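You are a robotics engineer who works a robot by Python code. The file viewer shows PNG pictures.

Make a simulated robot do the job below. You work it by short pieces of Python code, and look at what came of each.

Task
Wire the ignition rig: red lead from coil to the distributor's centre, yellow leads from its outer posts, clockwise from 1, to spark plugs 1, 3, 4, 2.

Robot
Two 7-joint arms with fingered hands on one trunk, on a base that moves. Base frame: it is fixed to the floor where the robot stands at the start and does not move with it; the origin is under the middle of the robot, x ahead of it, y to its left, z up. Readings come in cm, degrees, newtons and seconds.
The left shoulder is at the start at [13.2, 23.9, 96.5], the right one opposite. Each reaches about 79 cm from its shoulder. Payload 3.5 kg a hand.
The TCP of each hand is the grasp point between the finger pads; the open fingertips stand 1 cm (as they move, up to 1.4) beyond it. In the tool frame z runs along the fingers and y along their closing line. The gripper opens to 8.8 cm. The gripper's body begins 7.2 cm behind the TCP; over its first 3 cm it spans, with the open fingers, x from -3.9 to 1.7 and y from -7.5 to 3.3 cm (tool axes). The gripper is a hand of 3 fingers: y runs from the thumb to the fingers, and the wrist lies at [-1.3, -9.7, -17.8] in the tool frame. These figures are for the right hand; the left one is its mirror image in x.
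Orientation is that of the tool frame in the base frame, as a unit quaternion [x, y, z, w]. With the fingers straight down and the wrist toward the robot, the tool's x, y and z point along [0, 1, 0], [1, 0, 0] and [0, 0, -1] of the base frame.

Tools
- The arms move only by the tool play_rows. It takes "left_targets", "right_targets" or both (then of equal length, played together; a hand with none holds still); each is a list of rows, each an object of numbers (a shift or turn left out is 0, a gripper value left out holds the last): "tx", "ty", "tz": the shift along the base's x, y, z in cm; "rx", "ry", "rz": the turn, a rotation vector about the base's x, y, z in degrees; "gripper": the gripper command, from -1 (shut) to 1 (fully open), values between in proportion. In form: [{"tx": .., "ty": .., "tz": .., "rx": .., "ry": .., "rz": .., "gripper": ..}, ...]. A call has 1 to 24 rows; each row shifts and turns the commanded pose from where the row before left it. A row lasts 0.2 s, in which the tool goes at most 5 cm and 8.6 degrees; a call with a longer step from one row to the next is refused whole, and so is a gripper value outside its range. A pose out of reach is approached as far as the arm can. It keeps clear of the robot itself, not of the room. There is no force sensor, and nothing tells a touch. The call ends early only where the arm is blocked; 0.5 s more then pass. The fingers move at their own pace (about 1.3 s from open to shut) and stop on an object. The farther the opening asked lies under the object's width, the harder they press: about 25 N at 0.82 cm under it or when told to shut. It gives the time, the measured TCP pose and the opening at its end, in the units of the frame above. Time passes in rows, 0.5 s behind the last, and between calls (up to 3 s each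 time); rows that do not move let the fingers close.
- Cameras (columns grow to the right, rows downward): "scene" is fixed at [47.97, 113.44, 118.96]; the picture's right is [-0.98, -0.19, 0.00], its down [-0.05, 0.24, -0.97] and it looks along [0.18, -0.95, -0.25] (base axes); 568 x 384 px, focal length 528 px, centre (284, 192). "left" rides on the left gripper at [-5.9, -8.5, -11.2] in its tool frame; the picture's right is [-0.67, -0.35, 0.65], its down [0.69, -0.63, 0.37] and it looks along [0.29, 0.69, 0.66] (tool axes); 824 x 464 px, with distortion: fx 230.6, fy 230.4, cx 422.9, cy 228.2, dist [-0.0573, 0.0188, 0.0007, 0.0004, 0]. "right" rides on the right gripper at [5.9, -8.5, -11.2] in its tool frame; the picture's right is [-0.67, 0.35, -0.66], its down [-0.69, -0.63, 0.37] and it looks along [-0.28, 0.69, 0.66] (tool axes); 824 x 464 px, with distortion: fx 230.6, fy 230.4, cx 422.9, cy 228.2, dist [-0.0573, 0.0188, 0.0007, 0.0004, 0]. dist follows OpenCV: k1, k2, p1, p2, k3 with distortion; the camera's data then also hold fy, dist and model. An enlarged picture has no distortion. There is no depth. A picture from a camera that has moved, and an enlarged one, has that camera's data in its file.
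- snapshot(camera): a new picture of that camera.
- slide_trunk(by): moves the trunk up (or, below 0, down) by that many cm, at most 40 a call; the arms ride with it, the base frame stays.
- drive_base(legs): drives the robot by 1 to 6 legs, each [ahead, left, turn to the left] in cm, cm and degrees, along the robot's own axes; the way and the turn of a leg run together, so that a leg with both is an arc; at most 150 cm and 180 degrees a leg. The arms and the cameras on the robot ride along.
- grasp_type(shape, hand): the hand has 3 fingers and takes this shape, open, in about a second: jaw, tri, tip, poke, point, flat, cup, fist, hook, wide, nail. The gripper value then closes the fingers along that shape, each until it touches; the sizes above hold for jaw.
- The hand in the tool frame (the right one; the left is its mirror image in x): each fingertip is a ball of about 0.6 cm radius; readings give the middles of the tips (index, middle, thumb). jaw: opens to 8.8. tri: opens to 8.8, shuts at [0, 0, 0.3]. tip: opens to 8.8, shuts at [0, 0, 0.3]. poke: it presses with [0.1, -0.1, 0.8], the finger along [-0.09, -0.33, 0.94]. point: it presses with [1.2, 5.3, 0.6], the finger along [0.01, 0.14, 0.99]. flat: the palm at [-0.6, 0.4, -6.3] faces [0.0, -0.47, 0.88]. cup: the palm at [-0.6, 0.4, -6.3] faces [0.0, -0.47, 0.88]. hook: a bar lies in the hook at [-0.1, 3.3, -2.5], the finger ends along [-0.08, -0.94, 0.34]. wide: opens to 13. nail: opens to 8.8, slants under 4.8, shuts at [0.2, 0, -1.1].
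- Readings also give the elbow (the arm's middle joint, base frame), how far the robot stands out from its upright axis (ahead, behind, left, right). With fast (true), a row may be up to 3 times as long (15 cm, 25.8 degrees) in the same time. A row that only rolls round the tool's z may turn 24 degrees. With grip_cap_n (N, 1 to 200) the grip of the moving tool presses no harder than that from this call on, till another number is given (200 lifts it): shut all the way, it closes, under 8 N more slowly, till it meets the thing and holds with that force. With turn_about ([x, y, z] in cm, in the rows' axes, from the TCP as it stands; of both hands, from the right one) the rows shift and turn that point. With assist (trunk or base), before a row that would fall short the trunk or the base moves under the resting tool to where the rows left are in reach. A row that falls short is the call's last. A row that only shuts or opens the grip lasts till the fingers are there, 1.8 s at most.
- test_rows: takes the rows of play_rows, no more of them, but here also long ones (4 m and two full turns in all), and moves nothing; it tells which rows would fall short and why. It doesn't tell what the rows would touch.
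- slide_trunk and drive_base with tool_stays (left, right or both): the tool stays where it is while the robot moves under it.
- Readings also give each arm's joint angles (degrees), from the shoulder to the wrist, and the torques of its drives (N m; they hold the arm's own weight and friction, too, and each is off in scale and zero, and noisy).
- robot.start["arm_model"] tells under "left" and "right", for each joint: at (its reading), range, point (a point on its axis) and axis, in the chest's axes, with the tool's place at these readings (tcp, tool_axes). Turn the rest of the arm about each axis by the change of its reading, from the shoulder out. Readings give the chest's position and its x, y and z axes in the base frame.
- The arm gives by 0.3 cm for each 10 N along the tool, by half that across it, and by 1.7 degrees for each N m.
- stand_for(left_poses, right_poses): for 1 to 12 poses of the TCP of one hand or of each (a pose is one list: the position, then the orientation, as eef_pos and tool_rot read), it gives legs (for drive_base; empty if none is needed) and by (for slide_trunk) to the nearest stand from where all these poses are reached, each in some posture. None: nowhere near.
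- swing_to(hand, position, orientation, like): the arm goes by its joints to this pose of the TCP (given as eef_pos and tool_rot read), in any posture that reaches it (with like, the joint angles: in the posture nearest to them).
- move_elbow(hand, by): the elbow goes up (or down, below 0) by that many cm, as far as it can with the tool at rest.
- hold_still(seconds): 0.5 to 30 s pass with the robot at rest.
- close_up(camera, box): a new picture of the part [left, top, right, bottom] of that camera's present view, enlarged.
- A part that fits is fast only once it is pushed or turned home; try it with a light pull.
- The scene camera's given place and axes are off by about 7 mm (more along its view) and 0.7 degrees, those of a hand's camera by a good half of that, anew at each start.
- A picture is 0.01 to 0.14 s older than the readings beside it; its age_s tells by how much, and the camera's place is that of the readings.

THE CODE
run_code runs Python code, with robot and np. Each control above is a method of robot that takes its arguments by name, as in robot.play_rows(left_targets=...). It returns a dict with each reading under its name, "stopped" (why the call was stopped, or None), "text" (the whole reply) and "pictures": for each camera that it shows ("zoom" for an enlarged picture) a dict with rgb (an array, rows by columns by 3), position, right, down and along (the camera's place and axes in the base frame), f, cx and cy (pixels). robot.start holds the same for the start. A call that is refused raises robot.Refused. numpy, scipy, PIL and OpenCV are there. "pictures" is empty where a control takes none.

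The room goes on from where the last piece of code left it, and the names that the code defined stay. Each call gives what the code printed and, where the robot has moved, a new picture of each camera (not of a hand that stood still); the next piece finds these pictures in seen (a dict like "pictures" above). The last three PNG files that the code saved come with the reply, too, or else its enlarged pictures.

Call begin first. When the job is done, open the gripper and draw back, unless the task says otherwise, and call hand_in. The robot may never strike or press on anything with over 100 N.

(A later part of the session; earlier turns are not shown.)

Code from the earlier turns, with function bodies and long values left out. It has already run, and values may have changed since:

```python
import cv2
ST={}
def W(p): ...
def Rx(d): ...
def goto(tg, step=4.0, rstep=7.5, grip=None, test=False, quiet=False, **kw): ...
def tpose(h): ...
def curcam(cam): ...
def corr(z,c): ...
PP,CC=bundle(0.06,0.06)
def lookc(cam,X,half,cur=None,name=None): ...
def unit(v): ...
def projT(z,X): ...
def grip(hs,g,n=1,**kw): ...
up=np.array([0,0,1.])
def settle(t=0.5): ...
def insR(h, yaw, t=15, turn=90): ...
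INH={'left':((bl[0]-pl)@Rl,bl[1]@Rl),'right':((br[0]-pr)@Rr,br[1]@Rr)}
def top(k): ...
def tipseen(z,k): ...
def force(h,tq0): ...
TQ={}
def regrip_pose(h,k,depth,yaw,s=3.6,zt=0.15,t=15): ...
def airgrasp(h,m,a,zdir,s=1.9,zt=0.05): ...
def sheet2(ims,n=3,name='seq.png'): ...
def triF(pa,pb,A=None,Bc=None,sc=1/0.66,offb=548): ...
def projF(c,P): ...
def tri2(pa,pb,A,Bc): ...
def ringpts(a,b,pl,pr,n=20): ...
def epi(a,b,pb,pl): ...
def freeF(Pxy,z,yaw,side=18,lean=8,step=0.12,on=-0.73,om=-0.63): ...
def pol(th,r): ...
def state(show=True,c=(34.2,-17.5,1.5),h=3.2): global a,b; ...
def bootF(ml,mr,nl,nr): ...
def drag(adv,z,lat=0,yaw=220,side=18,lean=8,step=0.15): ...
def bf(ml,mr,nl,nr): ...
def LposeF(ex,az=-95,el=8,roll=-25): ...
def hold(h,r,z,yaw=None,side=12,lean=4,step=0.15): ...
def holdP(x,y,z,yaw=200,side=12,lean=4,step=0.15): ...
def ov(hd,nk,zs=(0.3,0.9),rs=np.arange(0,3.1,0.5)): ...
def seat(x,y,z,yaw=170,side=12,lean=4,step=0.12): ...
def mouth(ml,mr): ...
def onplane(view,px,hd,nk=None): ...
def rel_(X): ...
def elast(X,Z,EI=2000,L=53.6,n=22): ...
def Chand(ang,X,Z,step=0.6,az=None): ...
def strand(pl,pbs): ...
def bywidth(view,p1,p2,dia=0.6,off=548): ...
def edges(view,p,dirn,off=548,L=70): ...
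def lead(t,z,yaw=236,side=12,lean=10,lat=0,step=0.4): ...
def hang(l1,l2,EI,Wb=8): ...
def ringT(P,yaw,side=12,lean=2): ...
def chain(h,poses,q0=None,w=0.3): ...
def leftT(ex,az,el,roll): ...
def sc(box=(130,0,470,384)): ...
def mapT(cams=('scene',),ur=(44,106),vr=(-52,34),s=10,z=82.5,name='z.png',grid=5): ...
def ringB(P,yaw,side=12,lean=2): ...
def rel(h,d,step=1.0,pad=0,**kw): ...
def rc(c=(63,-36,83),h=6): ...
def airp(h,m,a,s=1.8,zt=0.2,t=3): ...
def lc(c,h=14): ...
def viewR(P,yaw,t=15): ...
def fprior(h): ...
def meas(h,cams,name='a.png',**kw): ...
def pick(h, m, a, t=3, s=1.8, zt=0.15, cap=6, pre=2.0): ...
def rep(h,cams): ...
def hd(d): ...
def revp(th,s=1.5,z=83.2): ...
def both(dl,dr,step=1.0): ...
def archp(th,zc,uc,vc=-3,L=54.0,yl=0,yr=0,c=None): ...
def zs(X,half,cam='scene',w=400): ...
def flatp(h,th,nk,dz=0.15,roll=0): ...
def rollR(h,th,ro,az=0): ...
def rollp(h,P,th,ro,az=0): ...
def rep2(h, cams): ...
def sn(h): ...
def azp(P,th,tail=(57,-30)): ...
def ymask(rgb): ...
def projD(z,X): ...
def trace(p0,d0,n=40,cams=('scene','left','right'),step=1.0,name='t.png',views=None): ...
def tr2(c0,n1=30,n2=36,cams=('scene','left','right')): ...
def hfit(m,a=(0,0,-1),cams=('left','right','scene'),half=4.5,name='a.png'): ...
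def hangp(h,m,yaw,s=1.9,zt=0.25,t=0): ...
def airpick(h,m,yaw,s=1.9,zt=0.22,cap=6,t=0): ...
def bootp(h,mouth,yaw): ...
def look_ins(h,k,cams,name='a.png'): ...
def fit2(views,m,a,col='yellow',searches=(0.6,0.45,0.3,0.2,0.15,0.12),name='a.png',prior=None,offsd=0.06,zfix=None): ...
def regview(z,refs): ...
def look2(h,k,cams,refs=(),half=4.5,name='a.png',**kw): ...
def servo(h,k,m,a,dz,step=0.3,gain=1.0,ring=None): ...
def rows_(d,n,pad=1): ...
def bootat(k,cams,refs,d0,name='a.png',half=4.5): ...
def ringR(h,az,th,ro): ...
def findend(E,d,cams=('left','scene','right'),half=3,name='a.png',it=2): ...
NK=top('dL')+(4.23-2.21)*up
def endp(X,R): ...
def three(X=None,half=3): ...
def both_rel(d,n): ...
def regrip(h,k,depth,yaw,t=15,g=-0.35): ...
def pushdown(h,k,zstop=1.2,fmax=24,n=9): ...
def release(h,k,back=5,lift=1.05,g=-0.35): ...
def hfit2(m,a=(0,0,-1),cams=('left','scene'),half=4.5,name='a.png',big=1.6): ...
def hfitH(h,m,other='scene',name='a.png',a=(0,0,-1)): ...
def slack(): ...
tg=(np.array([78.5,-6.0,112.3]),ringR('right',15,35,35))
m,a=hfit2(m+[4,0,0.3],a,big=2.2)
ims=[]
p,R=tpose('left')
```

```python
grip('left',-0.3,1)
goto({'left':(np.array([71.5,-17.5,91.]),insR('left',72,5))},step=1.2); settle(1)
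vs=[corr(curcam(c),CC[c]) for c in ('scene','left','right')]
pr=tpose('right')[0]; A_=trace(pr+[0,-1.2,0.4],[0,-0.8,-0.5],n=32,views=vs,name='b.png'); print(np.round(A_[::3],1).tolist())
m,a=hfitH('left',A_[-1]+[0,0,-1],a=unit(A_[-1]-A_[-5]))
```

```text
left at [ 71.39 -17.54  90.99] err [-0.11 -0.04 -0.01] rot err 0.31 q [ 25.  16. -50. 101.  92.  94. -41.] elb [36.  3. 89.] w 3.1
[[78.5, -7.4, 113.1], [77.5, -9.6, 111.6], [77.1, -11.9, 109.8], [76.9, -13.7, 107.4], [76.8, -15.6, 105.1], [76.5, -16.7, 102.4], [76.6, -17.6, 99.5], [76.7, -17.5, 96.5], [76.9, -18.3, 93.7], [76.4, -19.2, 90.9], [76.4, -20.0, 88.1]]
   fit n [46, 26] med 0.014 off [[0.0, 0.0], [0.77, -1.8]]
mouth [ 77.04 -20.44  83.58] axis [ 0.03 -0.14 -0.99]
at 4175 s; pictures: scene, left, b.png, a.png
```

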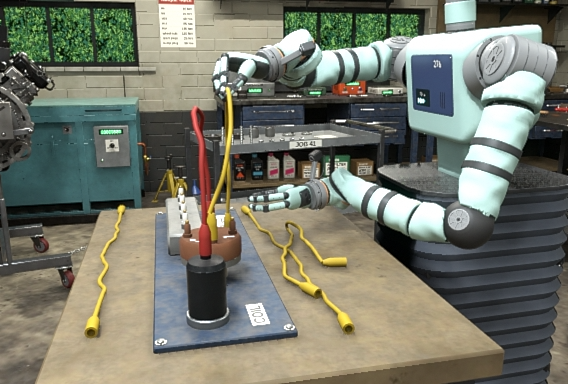

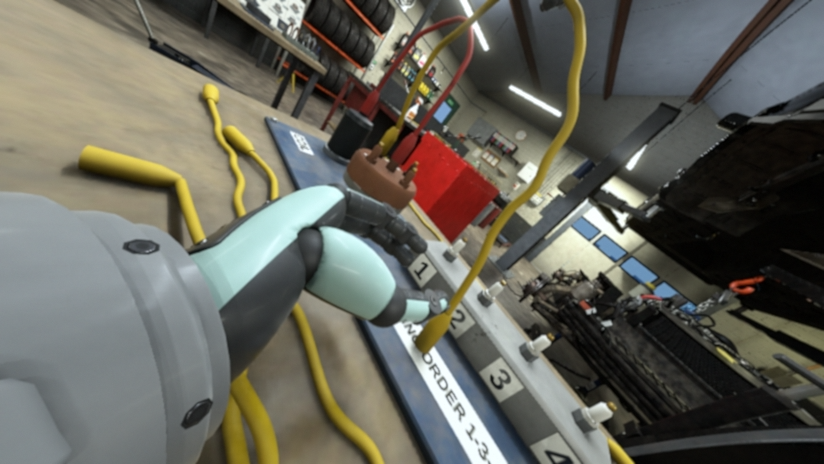

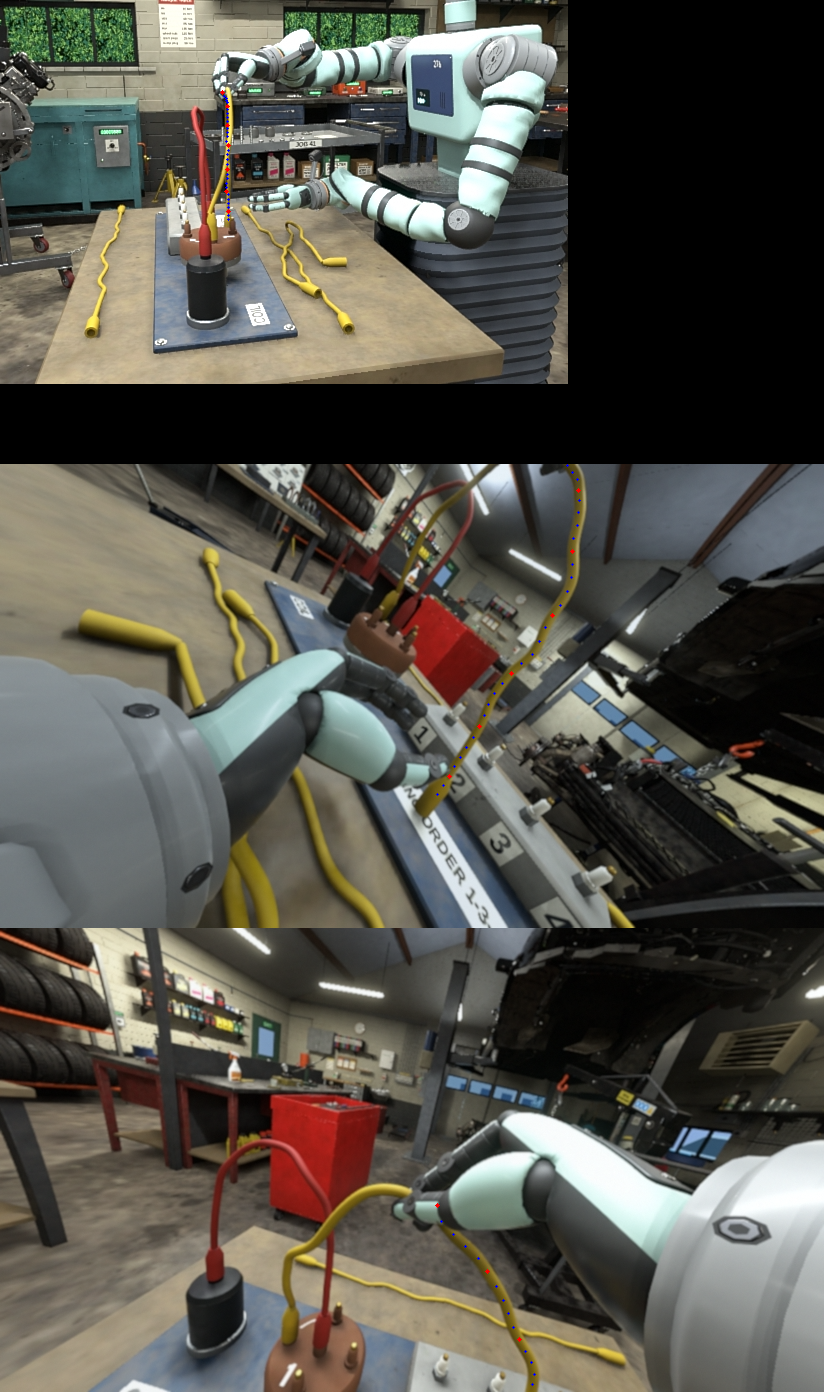

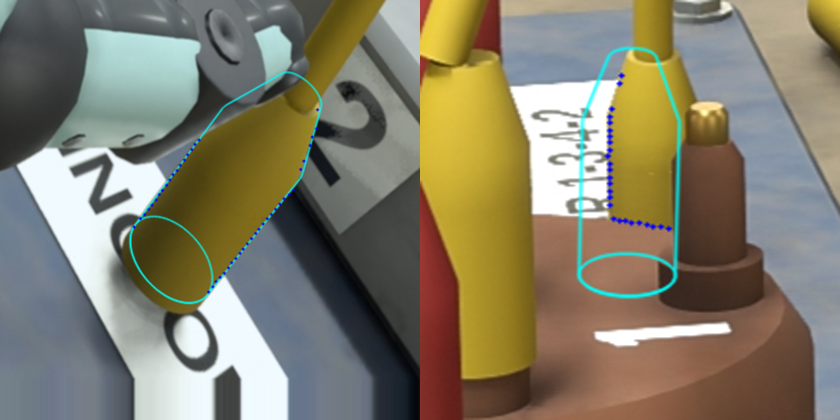

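```python
Pc=np.array([76.72,-19.45,89.8]); ac=unit([0.0,-0.22,-1])
zd=insR('left',72,0)[:,2]
p1,R1=airgrasp('left',Pc,ac,zd,s=0,zt=0.3)
goto({'left':(p1-2*R1[:,2],R1)},step=1,quiet=True); grip('left',-0.5,1); goto({'left':(p1,R1)},step=0.6); settle()
ims=[]
def markview(h,X,half,cam):
    z=lookc(cam,np.array(X,float),half); im=np.ascontiguousarray(z['rgb']).copy(); p,R=tpose(h)
    for t in ST[h+'_fingertips']:
        uv=projT(z,(p+R@np.array(t))[None])[0]; cv2.drawMarker(im,tuple(np.round(uv).astype(int).tolist()),(255,0,0),cv2.MARKER_CROSS,12,1)
    uv=projT(z,np.array([X],float))[0]; cv2.drawMarker(im,tuple(np.round(uv).astype(int).tolist()),(0,0,255),cv2.MARKER_CROSS,12,1)
    s=z['f']*half/((W(X)-z['position'])@z['along']); w=400; M=np.array([[w/(2*s),0,w/2-uv[0]*w/(2*s)],[0,w/(2*s),w/2-uv[1]*w/(2*s)]])
    ims.append(cv2.warpAffine(im,M,(w,w),flags=cv2.INTER_CUBIC))
markview('left',Pc,3,'left'); markview('left',Pc,3,'scene'); sheet2(ims,2,'a.png')
```

```text
left at [ 76.46 -19.28  89.88] err [0.02 0.09 0.1 ] rot err 0.25 q [ 33.  12. -49.  86.  95.  90. -18.] elb [39. -0. 91.] w 2.28
at 4179 s; pictures: scene, left, a.png
```

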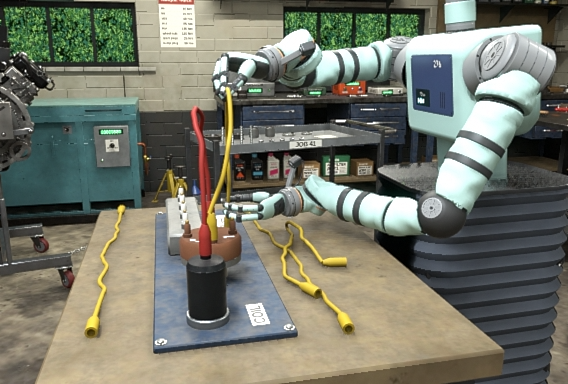

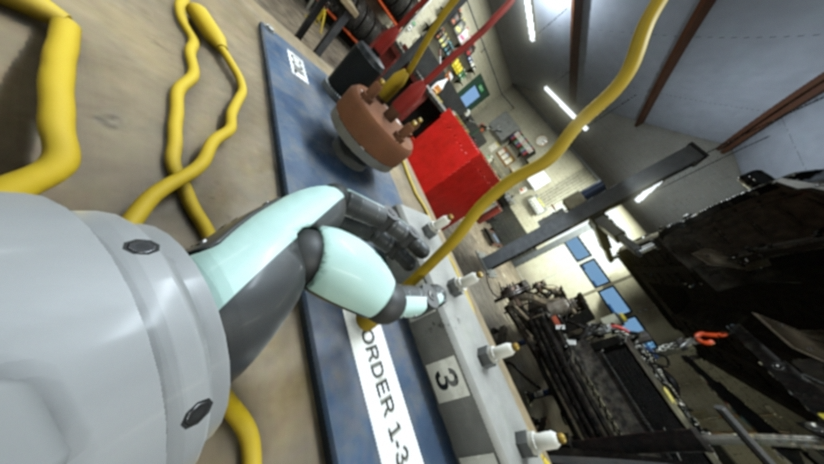

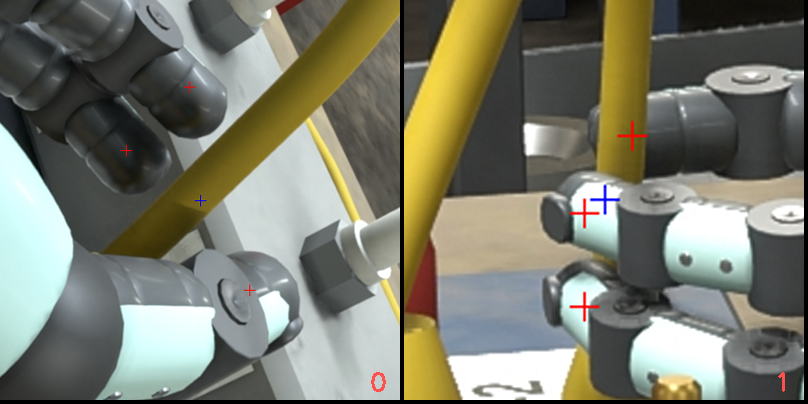

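```python
rel('left',-0.17*R1[:,2],step=0.2,pad=1)
grip('left',-0.75,1,grip_cap_n=6); grip('left',-1,3); print(ST['left_fingertips'])
p,R=tpose('left'); INH['left']=(np.array([6.5,0,0.3]),np.array([1,0,0.]))
ims=[]; markview('left',Pc,3,'left'); markview('left',Pc,3,'scene')
s5={'left':(np.array([78,-24,94.]),Rx(5)@R),'right':(np.array([79.5,-6.3,112.6]),ringR('right',18,35,35))}
s6={'left':(np.array([81,-26.8,98.7]),insR('left',72,0)),'right':(np.array([80,-6.3,112.6]),ringR('right',20,35,35))}
chain('left',[s5['left'],s6['left']])
goto(s5,step=1,rstep=3,quiet=True); goto(s6,step=1,rstep=3); settle(); slack()
markview('left',tpose('left')[0]-[0,0,3],6,'left'); markview('left',tpose('left')[0]-[0,0,3],6,'scene'); sheet2(ims,4,'a.png')
```

```text
[[-0.46, 0.33, 0.36], [0.93, 0.18, 0.5], [0.05, -1.27, 0.41]]
[ 78. -24.  94.] [35, 0, -42, 81, 90, 86, -28] 0.0 m 23
[ 81. -27.  99.] [44, -2, -41, 76, 93, 88, -38] 0.0 m 21
left at [ 81.05 -26.78  98.8 ] err [0.05 0.02 0.1 ] rot err 0.16 q [ 47.   2. -46.  77.  96.  93. -39.] elb [45. -7. 95.] w 0.02
right at [ 79.89  -6.22 112.66] err [-0.11  0.08  0.06] rot err 0.27 q [ 92.  14. -64.  74.  34. -59. 119.] elb [ 55. -45. 116.] w 0.03
to dL 20.8 to tail 26.1 [[-0.53, 0.33, 0.45], [0.92, 0.29, 0.35], [0.04, -1.14, 0.44]]
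at 4187 s; pictures: scene, right, left, a.png
```

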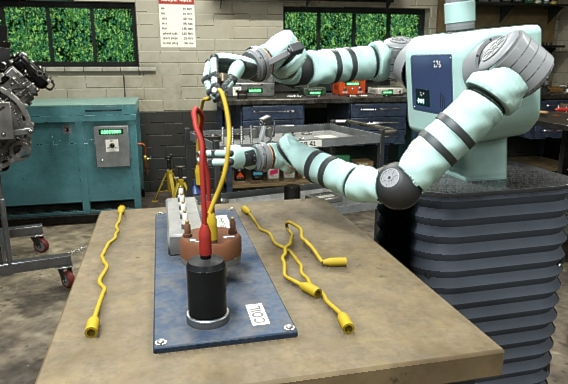

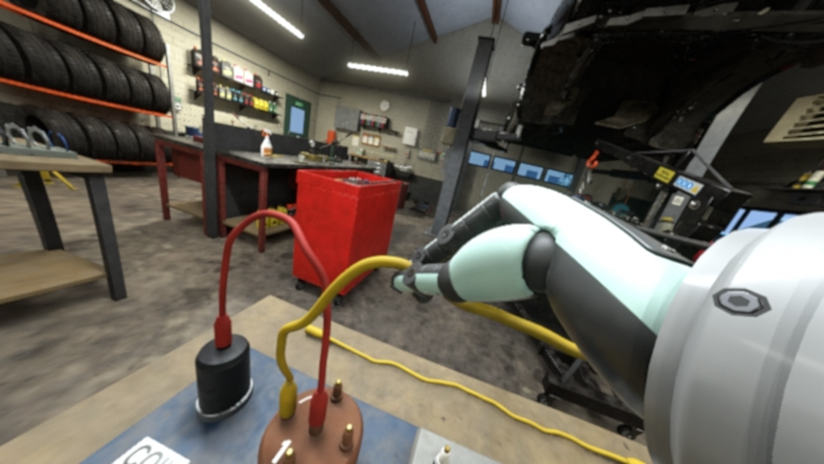

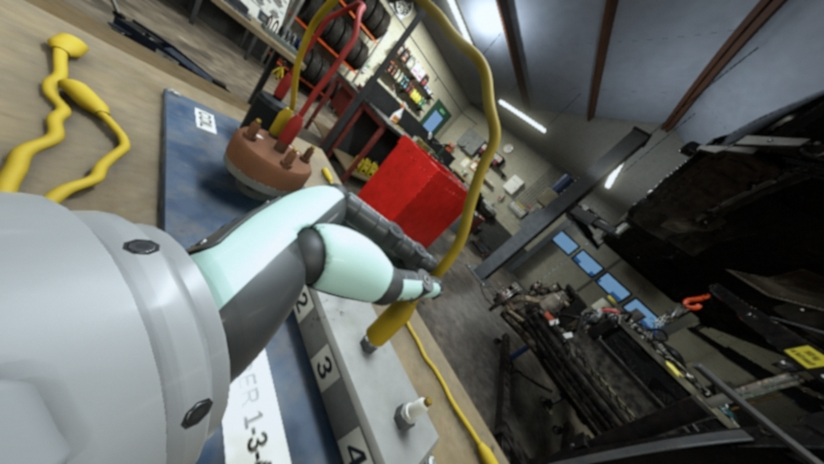

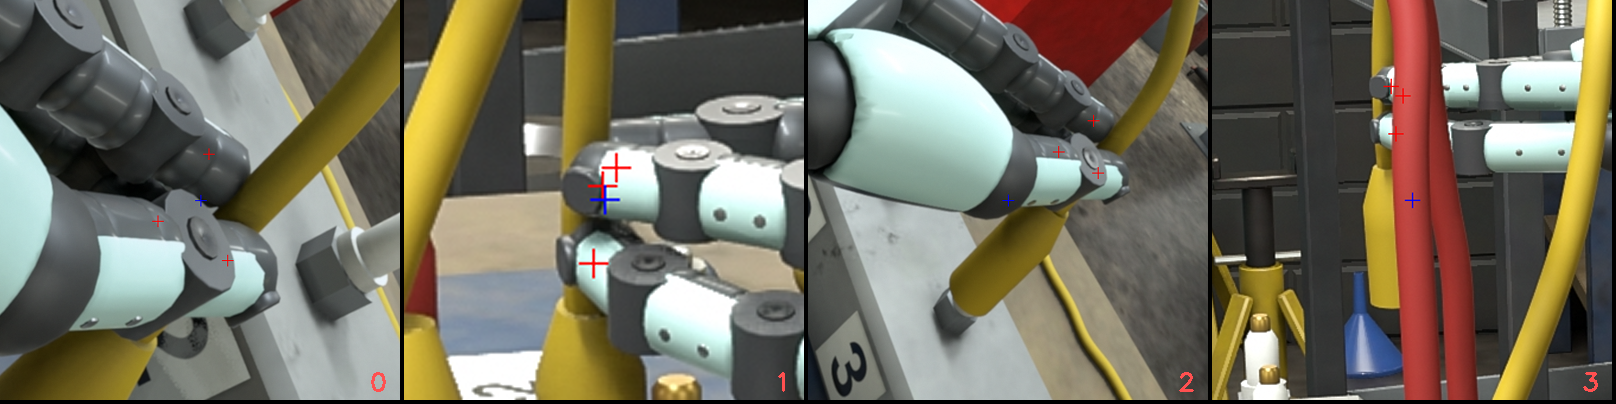

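```python
def look3(h,k,cams,refs=(),half=4.8,name='a.png',offsd=0.03,searches=(0.9,0.7,0.5,0.3,0.2,0.15,0.12)):
    p,R=tpose(h); m,a=p+R@INH[h][0],R@INH[h][1]
    vs=[regview(lookc(c,m-0.0*a,half if c!='scene' else half+1.5),refs) for c in cams]
    m,a=fit2(vs,m,a,name=name,offsd=offsd,searches=searches); INH[h]=((m-p)@R,a@R); print('   INH',np.round(INH[h][0],2),np.round(INH[h][1],2),ST[h+'_fingertips'])
    print('mouth-top',np.round(m-top(k),2),'axis',np.round(a,3)); return m,a,vs
k='p3'; refs=('p1','p2','p3','p4'); cams=['left','scene']
INH['left']=(np.array([6.4,-0.4,0.9]),np.array([1,0,0.]))
goto({'left':(np.array([84.6,-26.3,98.5]),insR('left',72,0)),'right':(np.array([80.5,-6.5,112.6]),ringR('right',20,35,35))},step=0.8,rstep=3); settle()
m,a,vs=look3('left',k,cams,refs)
```

```text
left at [ 84.54 -26.42  98.61] err [-0.06 -0.12  0.11] rot err 0.27 q [ 52.   2. -44.  68. 100.  88. -33.] elb [47. -8. 97.] w 0.02
right at [ 80.5   -6.54 112.53] err [-0.   -0.04 -0.07] rot err 0.21 q [ 92.  14. -64.  73.  34. -58. 118.] elb [ 55. -45. 116.] w 0.03
    left []
    scene [('p1', [-0.0, 0.0, -0.0]), ('p2', [-0.0, -0.0, 0.02])]
   fit n [65, 49] med 0.019 off [[0.06, 0.02], [0.08, -0.0]]
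   INH [ 6.42 -0.77  0.86] [ 1.   -0.07 -0.01] [[-0.53, 0.33, 0.45], [0.92, 0.29, 0.35], [0.04, -1.14, 0.44]]
mouth-top [-0.28 -0.62  1.34] axis [-0.03 -0.06 -1.  ]
at 4189 s; pictures: scene, right, left, a.png
```

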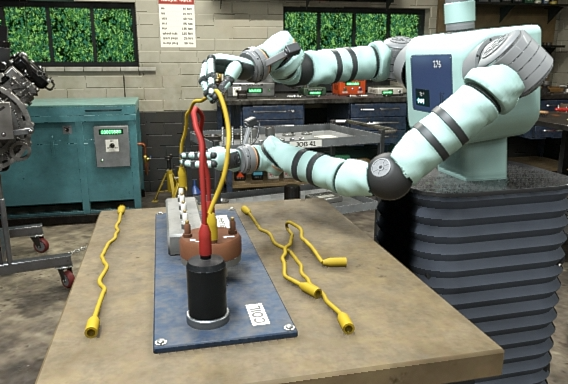

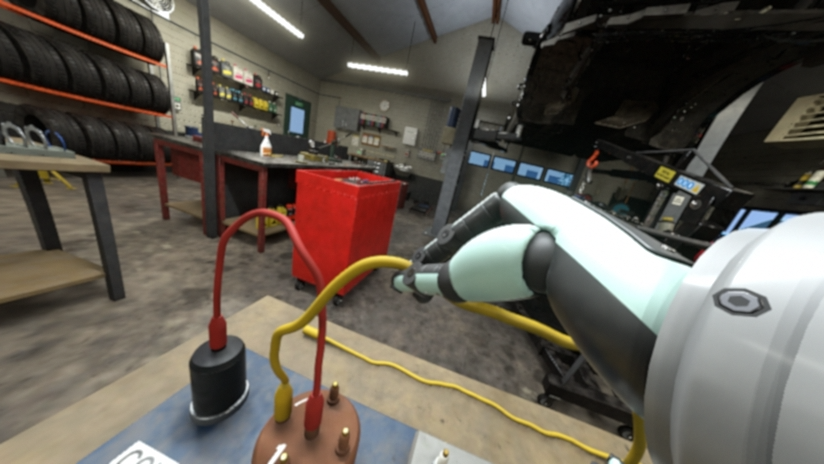

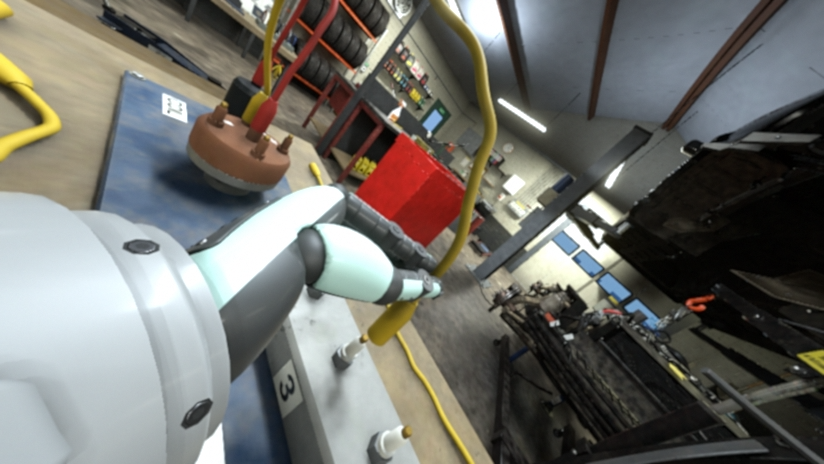

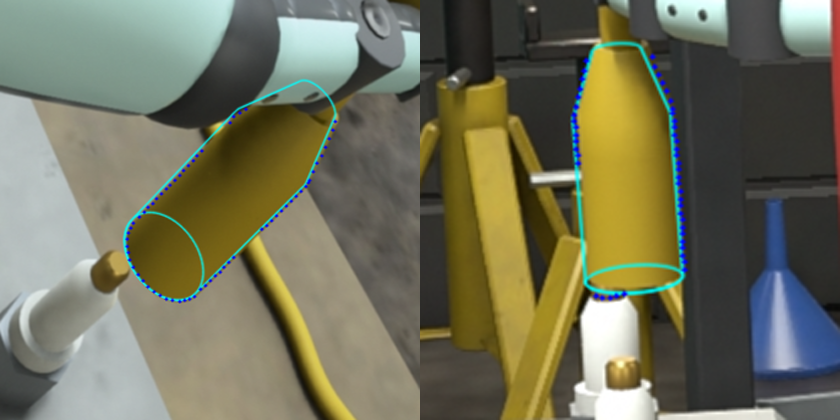

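```python
ims=[]
for r in ('p3','p4'):
    z=lookc('left',PP[r],1.5); print(r,tipseen(z,r)); markview('left',PP[r],1.5,'left')
markview('left',PP['p3'],1.5,'scene')
sheet2(ims,3,'a.png')
```

```text
p3 None
p4 [-0.03 -0.07 -0.01]
at 4189 s; pictures: a.png
```

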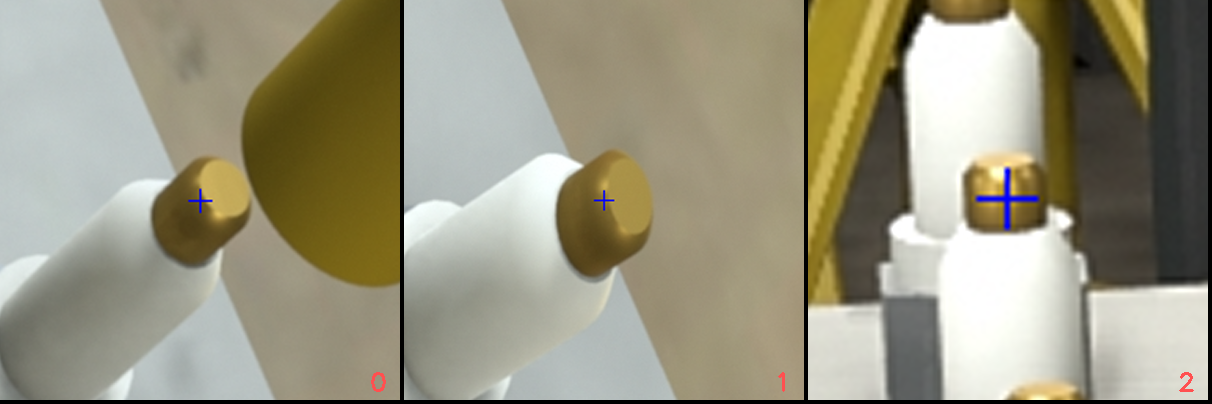

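```python
servo('left',k,m,a,0.6,gain=0.7); m,a,vs=look3('left',k,cams,refs)
servo('left',k,m,a,0.3,gain=0.0); m,a,vs=look3('left',k,cams,refs,name='b.png')
```

```text
left []
    scene [('p1', [-0.0, 0.0, -0.0]), ('p2', [0.01, -0.01, 0.02])]
   fit n [59, 48] med 0.019 off [[0.01, 0.03], [0.04, -0.02]]
   INH [ 6.34 -0.93  0.79] [ 0.99 -0.1  -0.03] [[-0.53, 0.33, 0.45], [0.92, 0.29, 0.35], [0.04, -1.14, 0.44]]
mouth-top [-0.17 -0.14  0.75] axis [-0.04 -0.05 -1.  ]
    left []
    scene [('p1', [0.0, -0.0, 0.0]), ('p2', [0.0, -0.01, 0.03])]
   fit n [60, 20] med 0.026 off [[0.01, 0.04], [0.04, -0.03]]
   INH [ 6.4  -0.99  0.76] [ 1.   -0.09 -0.01] [[-0.53, 0.33, 0.45], [0.92, 0.29, 0.35], [0.04, -1.14, 0.44]]
mouth-top [0.12 0.02 0.26] axis [-0.02 -0.04 -1.  ]
at 4192 s; pictures: scene, left, a.png, b.png
```

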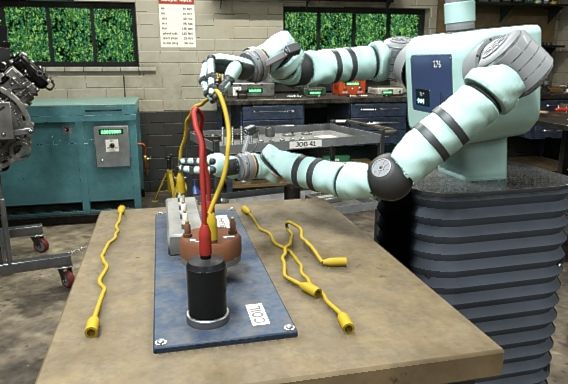

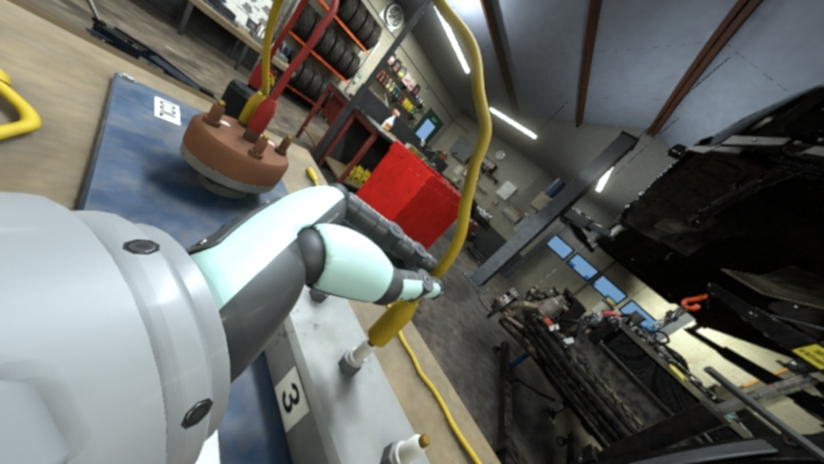

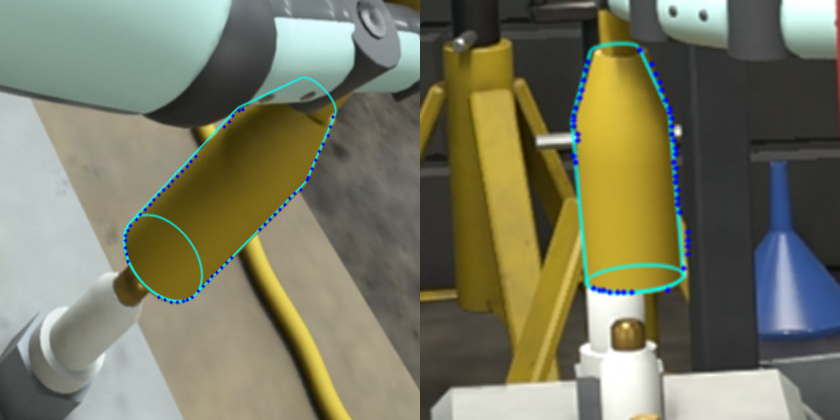

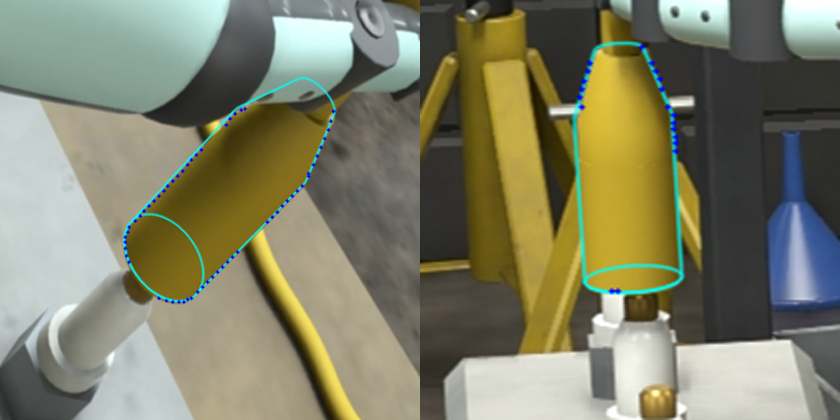

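```python
TQ['left']=np.array(ST['left_joint torques'])
rel('left',[-0.08,0.0,-0.7],step=0.2,pad=1); print(np.round(force('left',TQ['left']),1)); m,a,vs=look3('left',k,cams,refs)
if m[2]-top(k)[2]<-0.25:
    for i in range(3):
        rel('left',[0,0,-0.35],step=0.18,pad=1); F=force('left',TQ['left']); print(np.round(F,1))
        if F[2]<-4: break
    m,a,vs=look3('left',k,cams,refs,name='b.png')
```

```text
[ 1.1 -0.3 -0.3]
    left []
    scene [('p1', [-0.0, 0.0, -0.0]), ('p2', [-0.0, -0.0, 0.02])]
   fit n [67, 43] med 0.022 off [[0.0, 0.04], [0.03, -0.03]]
   INH [ 6.33 -1.03  0.85] [ 1.   -0.09  0.  ] [[-0.53, 0.33, 0.45], [0.92, 0.29, 0.35], [0.04, -1.14, 0.44]]
mouth-top [ 0.05  0.01 -0.46] axis [-0.01 -0.05 -1.  ]
[ 0.1 -0.  -0.2]
[ 1.4 -1.3 -4. ]
    left []
    scene [('p1', [-0.0, 0.0, -0.0]), ('p2', [-0.0, -0.01, 0.03])]
   fit n [68, 38] med 0.019 off [[-0.01, 0.04], [0.01, -0.04]]
   INH [ 6.33 -0.99  0.76] [ 1.   -0.09 -0.02] [[-0.53, 0.33, 0.45], [0.92, 0.2, 0.41], [0.04, -1.14, 0.44]]
mouth-top [ 0.02 -0.04 -1.02] axis [-0.02 -0.05 -1.  ]
at 4195 s; pictures: scene, left, a.png, b.png
```

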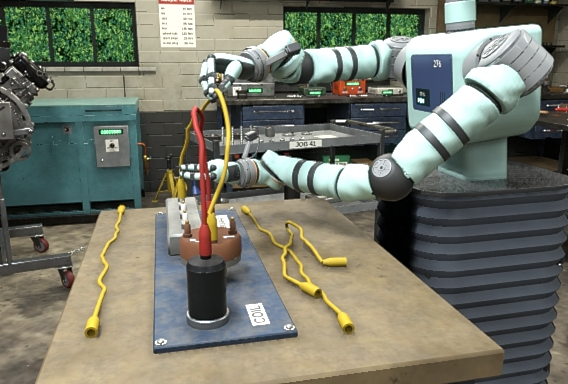

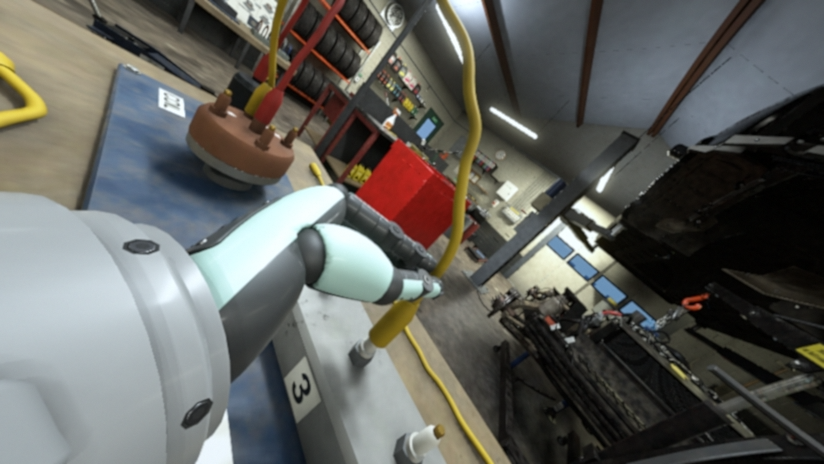

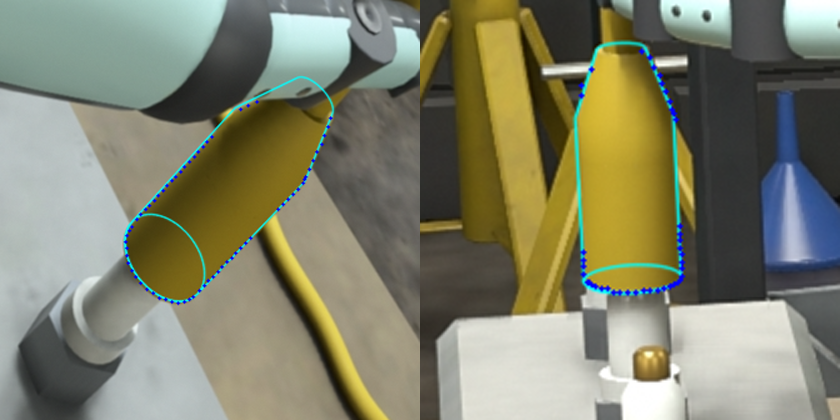

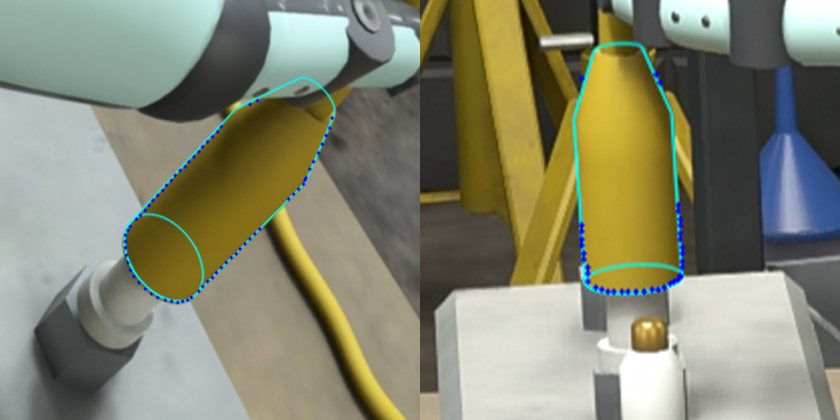

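```python
rel('left',[0,-0.05,-0.4],step=0.15,pad=1); print(np.round(force('left',TQ['left']),1)); m,a,vs=look3('left',k,cams,refs,name=None)
dep=top(k)[2]-m[2]
regrip('left',k,dep,72); m,a,vs=bootat(k,cams,refs,dep,name='a.png')
pushdown('left',k)
m,a,vs=bootat(k,cams,refs,2.2,name='b.png')
```

```text
[ 0.7 -0.6 -3.2]
    left []
    scene [('p1', [0.01, 0.0, -0.0])]
   fit n [67, 41] med 0.023 off [[0.13, 0.01], [0.05, 0.01]]
   INH [ 6.35 -0.93  1.  ] [0.99 0.03 0.1 ] [[-0.53, 0.33, 0.45], [0.92, 0.2, 0.41], [0.04, -1.14, 0.44]]
mouth-top [ 0.14 -0.05 -1.5 ] axis [ 0.13  0.03 -0.99]
[[-0.66, 0.74, 0.32], [0.86, 1.44, 0.29], [-0.11, -0.65, 0.21]]
    left []
    scene [('p1', [0.0, 0.0, -0.0])]
   fit n [24, 37] med 0.012 off [[0.0, -0.01], [0.0, 0.01]]
p3 mouth-top [ 0.05 -0.02 -1.42] axis [ 0.1  -0.07 -0.99]
[-0.17  0.04  2.13] [ 1.9 -1.3 -5.8] [-0.11, -0.65, 0.21]
[-0.11 -0.01  1.89] [-3.1  0.6 -9.4] [-0.13, -0.7, 0.23]
[-0.24 -0.13  1.84] [ -1.7  -0.1 -15.2] [-0.38, -0.66, 0.3]
[-0.15  0.    1.61] [ -5.6   2.2 -16.3] [-0.52, -0.64, 0.18]
[-0.23 -0.03  1.45] [ -2.   -0.1 -20.2] [-0.56, -0.79, 0.2]
[-0.09 -0.05  1.15] [ -6.    1.4 -20.6] [-0.65, -0.7, 0.14]
    left []
    scene [('p1', [0.0, -0.0, 0.0])]
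   fit n [25, 14] med 0.012 off [[0.31, -0.04], [0.04, 0.07]]
p3 mouth-top [ 0.11  0.14 -1.91] axis [ 0.11 -0.06 -0.99]
at 4208 s; pictures: scene, left, a.png, b.png
```

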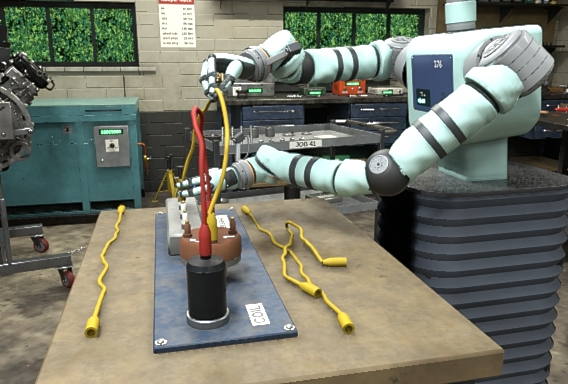

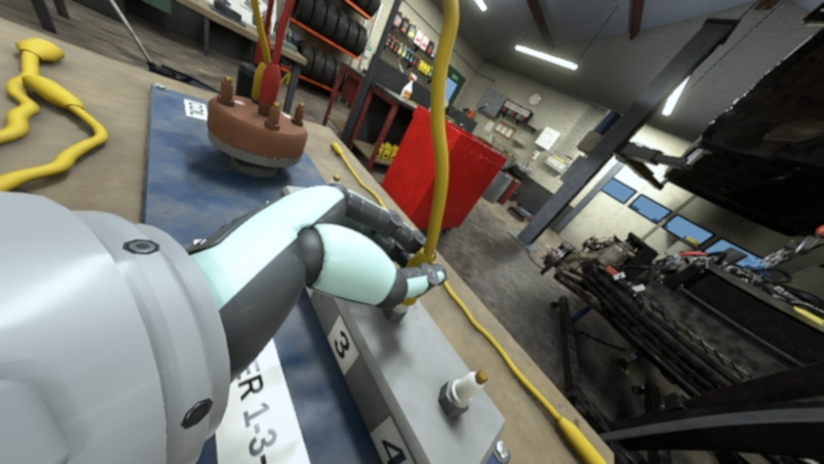

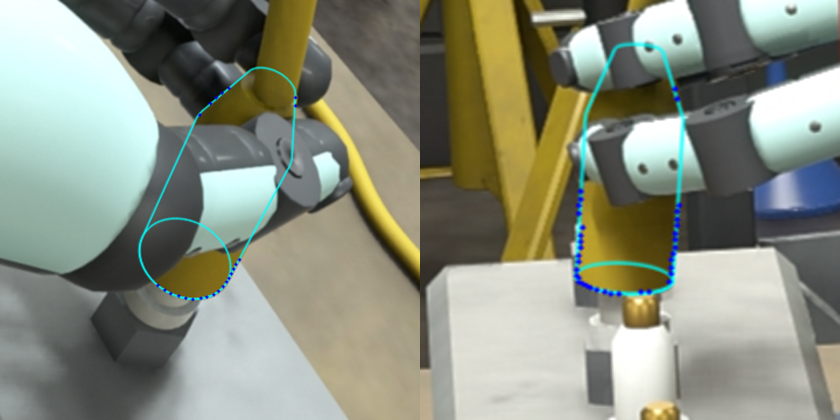

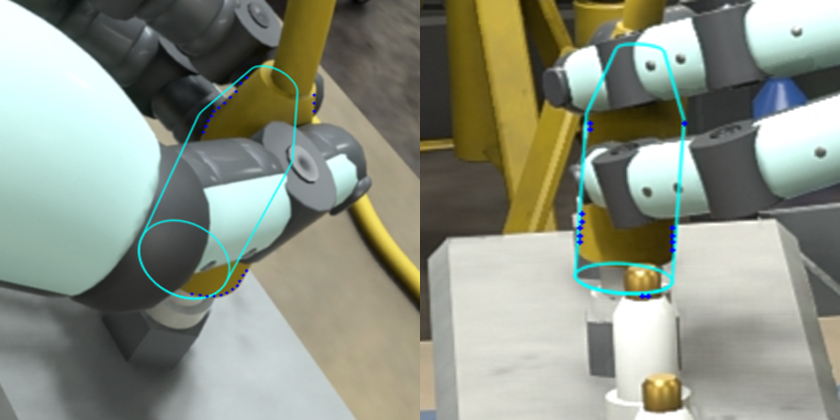

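```python
rel('left',[0,0,0.9],step=0.3,pad=1); rel('left',[0.35,0,0],step=0.15,pad=1)
m,a,vs=bootat(k,cams,refs,1.7,name='a.png')
pushdown('left',k,zstop=0.9,fmax=22,n=5)
m,a,vs=bootat(k,cams,refs,2.0,name='b.png')
```

```text
left []
    scene [('p1', [-0.0, 0.0, -0.0])]
   fit n [25, 28] med 0.014 off [[0.06, -0.02], [0.03, 0.03]]
p3 mouth-top [ 0.05 -0.06 -1.45] axis [ 0.08 -0.05 -0.99]
[0.2  0.15 1.39] [ 1.1  1.9 -9.5] [-0.62, -0.7, 0.24]
[0.07 0.13 1.3 ] [  1.5  -0.4 -14.3] [-0.77, -0.69, 0.2]
[ 0.06 -0.05  1.18] [  0.8  -0.4 -18.1] [-0.84, -0.72, 0.23]
[ 0.15 -0.09  0.75] [ -2.9   1.8 -19.8] [-0.98, -0.68, 0.19]
    left []
    scene [('p1', [0.0, 0.0, -0.0])]
   fit n [27, 6] med 0.016 off [[0.29, -0.04], [0.03, 0.09]]
p3 mouth-top [ 0.    0.13 -1.86] axis [-0.01 -0.12 -0.99]
at 4212 s; pictures: scene, left, a.png, b.png
```

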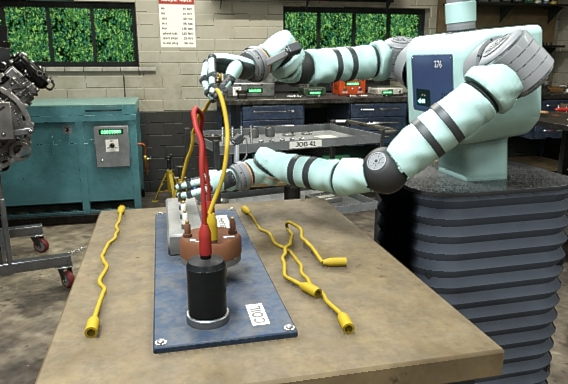

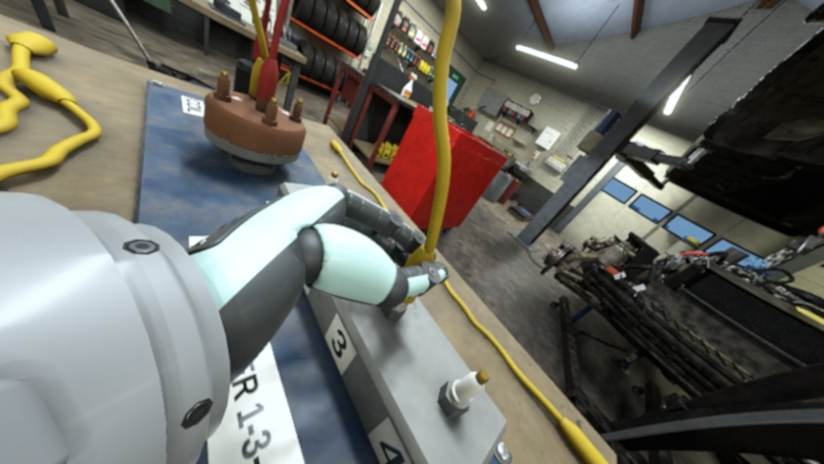

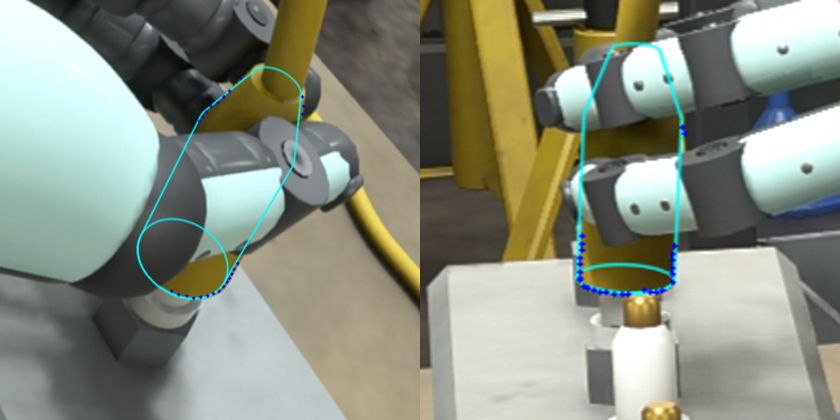

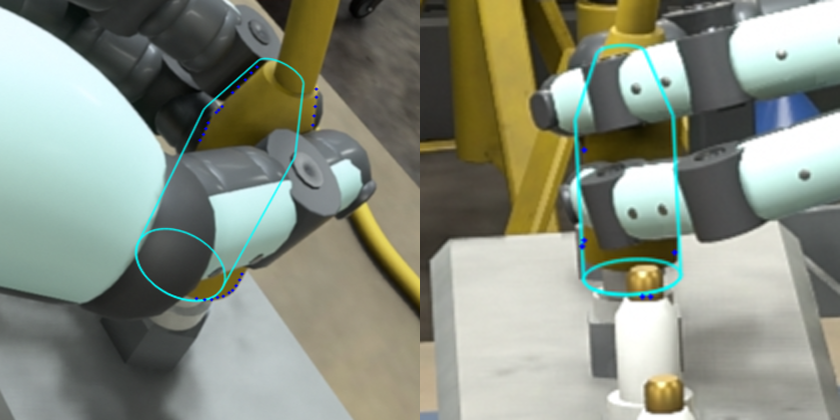

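```python
release('left',k,back=3,lift=1.6)
m,a,vs=bootat(k,cams,refs,1.5,name='a.png')
ims=[]; markview('left',top(k)-1.0*up,2.5,'left'); markview('left',top(k)-1.0*up,2.5,'scene'); markview('left',top('p4')-1.0*up,2.5,'left'); sheet2(ims,3,'b.png')
```

```text
unloaded [ 0.37 -0.11  1.69] [-0.3  2.4  2.6]
    left []
    scene [('p1', [0.0, -0.0, -0.0])]
   fit n [22, 47] med 0.025 off [[0.04, -0.01], [0.03, 0.01]]
p3 mouth-top [ 0.1  -0.08 -1.52] axis [ 0.12 -0.03 -0.99]
at 4219 s; pictures: scene, left, a.png, b.png
```

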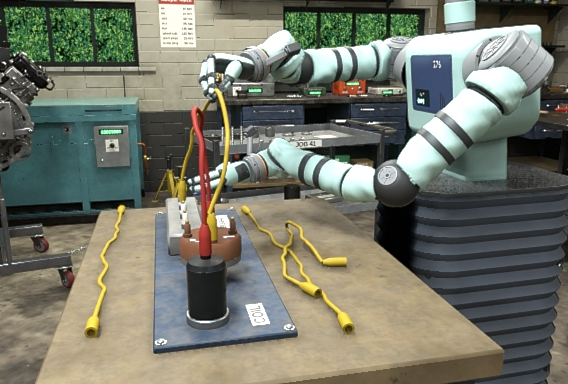

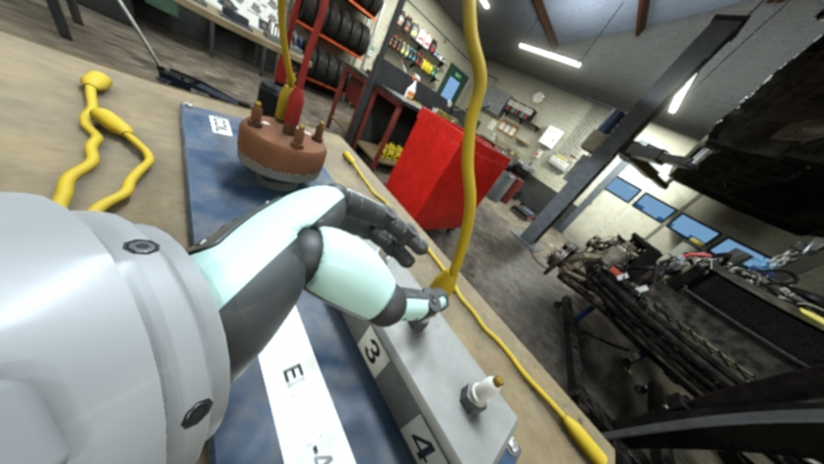

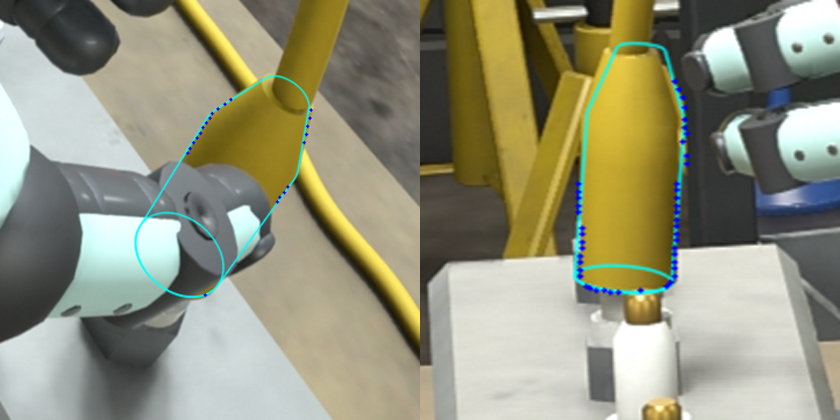

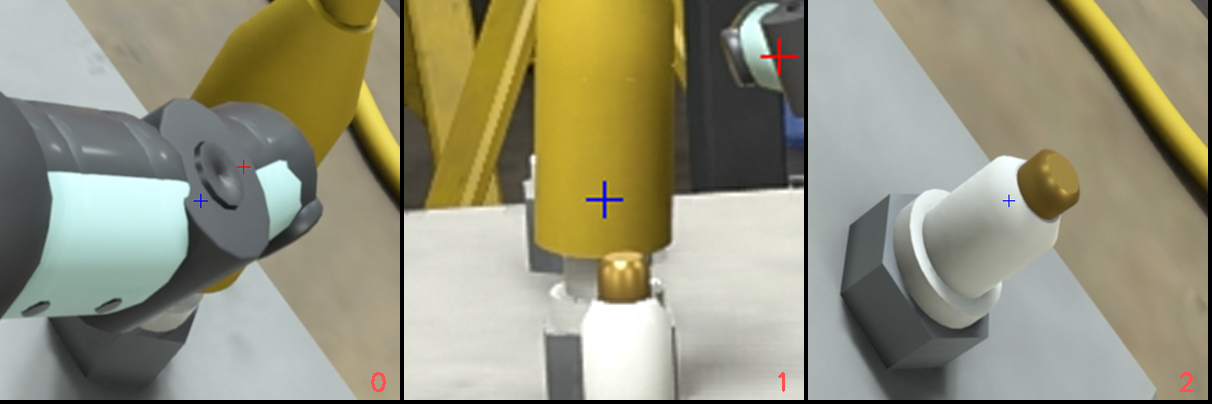

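```python
def regrip(h,k,depth,yaw,t=15,g=-0.35,bias=(0,0,0),s=3.7,cap=10,opened=False):
    if not opened: grip(h,-0.6,1); grip(h,g,2)
    p,R=regrip_pose(h,k,depth,yaw,s=s,t=t); p=p+np.array(bias); goto({h:(p,R)},step=0.6,rstep=3,quiet=True); settle()
    e=p-tpose(h)[0]
    if np.abs(e).max()>0.12: goto({h:(p+0.6*e,R)},step=0.3,quiet=True)
    grip(h,-0.55,1,grip_cap_n=cap); grip(h,-1,3); print(ST[h+'_fingertips']); TQ[h]=np.array(ST[h+'_joint torques'])
def depthpic(k,h='left'):
    markview(h,top(k)-2.2*up,2.5,'scene')
def pushdown(h,k,zstop=1.2,fmax=24,n=9,step=0.3):
    z0=tpose(h)[0][2]; F0=0
    for i in range(n):
        rel(h,[0,0,-step],step=0.15,pad=1); d=tpose(h)[0]-top(k); F=force(h,TQ[h]); print(np.round(d,2),np.round(F,1),ST[h+'_fingertips'])
        if d[2]<zstop or -F[2]>fmax: break
ims=[]
regrip('left',k,1.55,72,bias=(0.12,0,0),s=3.9,cap=12,opened=True)
pushdown('left',k,zstop=0.6,fmax=27,n=10); depthpic(k); sheet2(ims,2,'a.png')
```

```text
[[-0.51, 0.49, 0.2], [0.97, 1.2, 0.22], [-0.04, -0.83, 0.21]]
[0.06 0.03 2.34] [ 2.5 -1.2 -7.4] [[-0.61, 0.34, 0.33], [1.0, 1.21, 0.36], [-0.27, -0.78, 0.19]]
[0.07 0.03 2.25] [  1.4  -0.8 -11. ] [[-0.52, 0.36, 0.32], [1.0, 1.21, 0.36], [-0.21, -0.64, 0.23]]
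[ 0.15 -0.19  2.08] [  2.   -3.3 -17. ] [[-0.51, 0.47, 0.27], [1.0, 1.21, 0.36], [-0.29, -0.73, 0.06]]
[ 0.07 -0.12  1.98] [  1.   -3.9 -19.2] [[-0.51, 0.47, 0.27], [0.9, 1.32, 0.27], [-0.4, -0.56, 0.09]]
[ 0.21 -0.15  1.73] [ -2.9  -2.5 -21.2] [[-0.52, 0.63, 0.27], [0.9, 1.32, 0.34], [-0.44, -0.59, 0.11]]
[ 0.22 -0.18  1.57] [ -3.5  -2.7 -22.8] [[-0.48, 0.6, 0.3], [0.9, 1.32, 0.34], [-0.61, -0.65, 0.13]]
[ 0.2  -0.17  1.43] [ -7.1  -0.5 -24.4] [[-0.54, 0.71, 0.35], [0.9, 1.32, 0.34], [-0.73, -0.62, 0.05]]
[ 0.18 -0.2   0.92] [ -7.9  -0.5 -27.2] [[-0.56, 0.83, 0.4], [0.9, 1.32, 0.34], [-0.88, -0.61, 0.14]]
at 4230 s; pictures: scene, left, a.png
```

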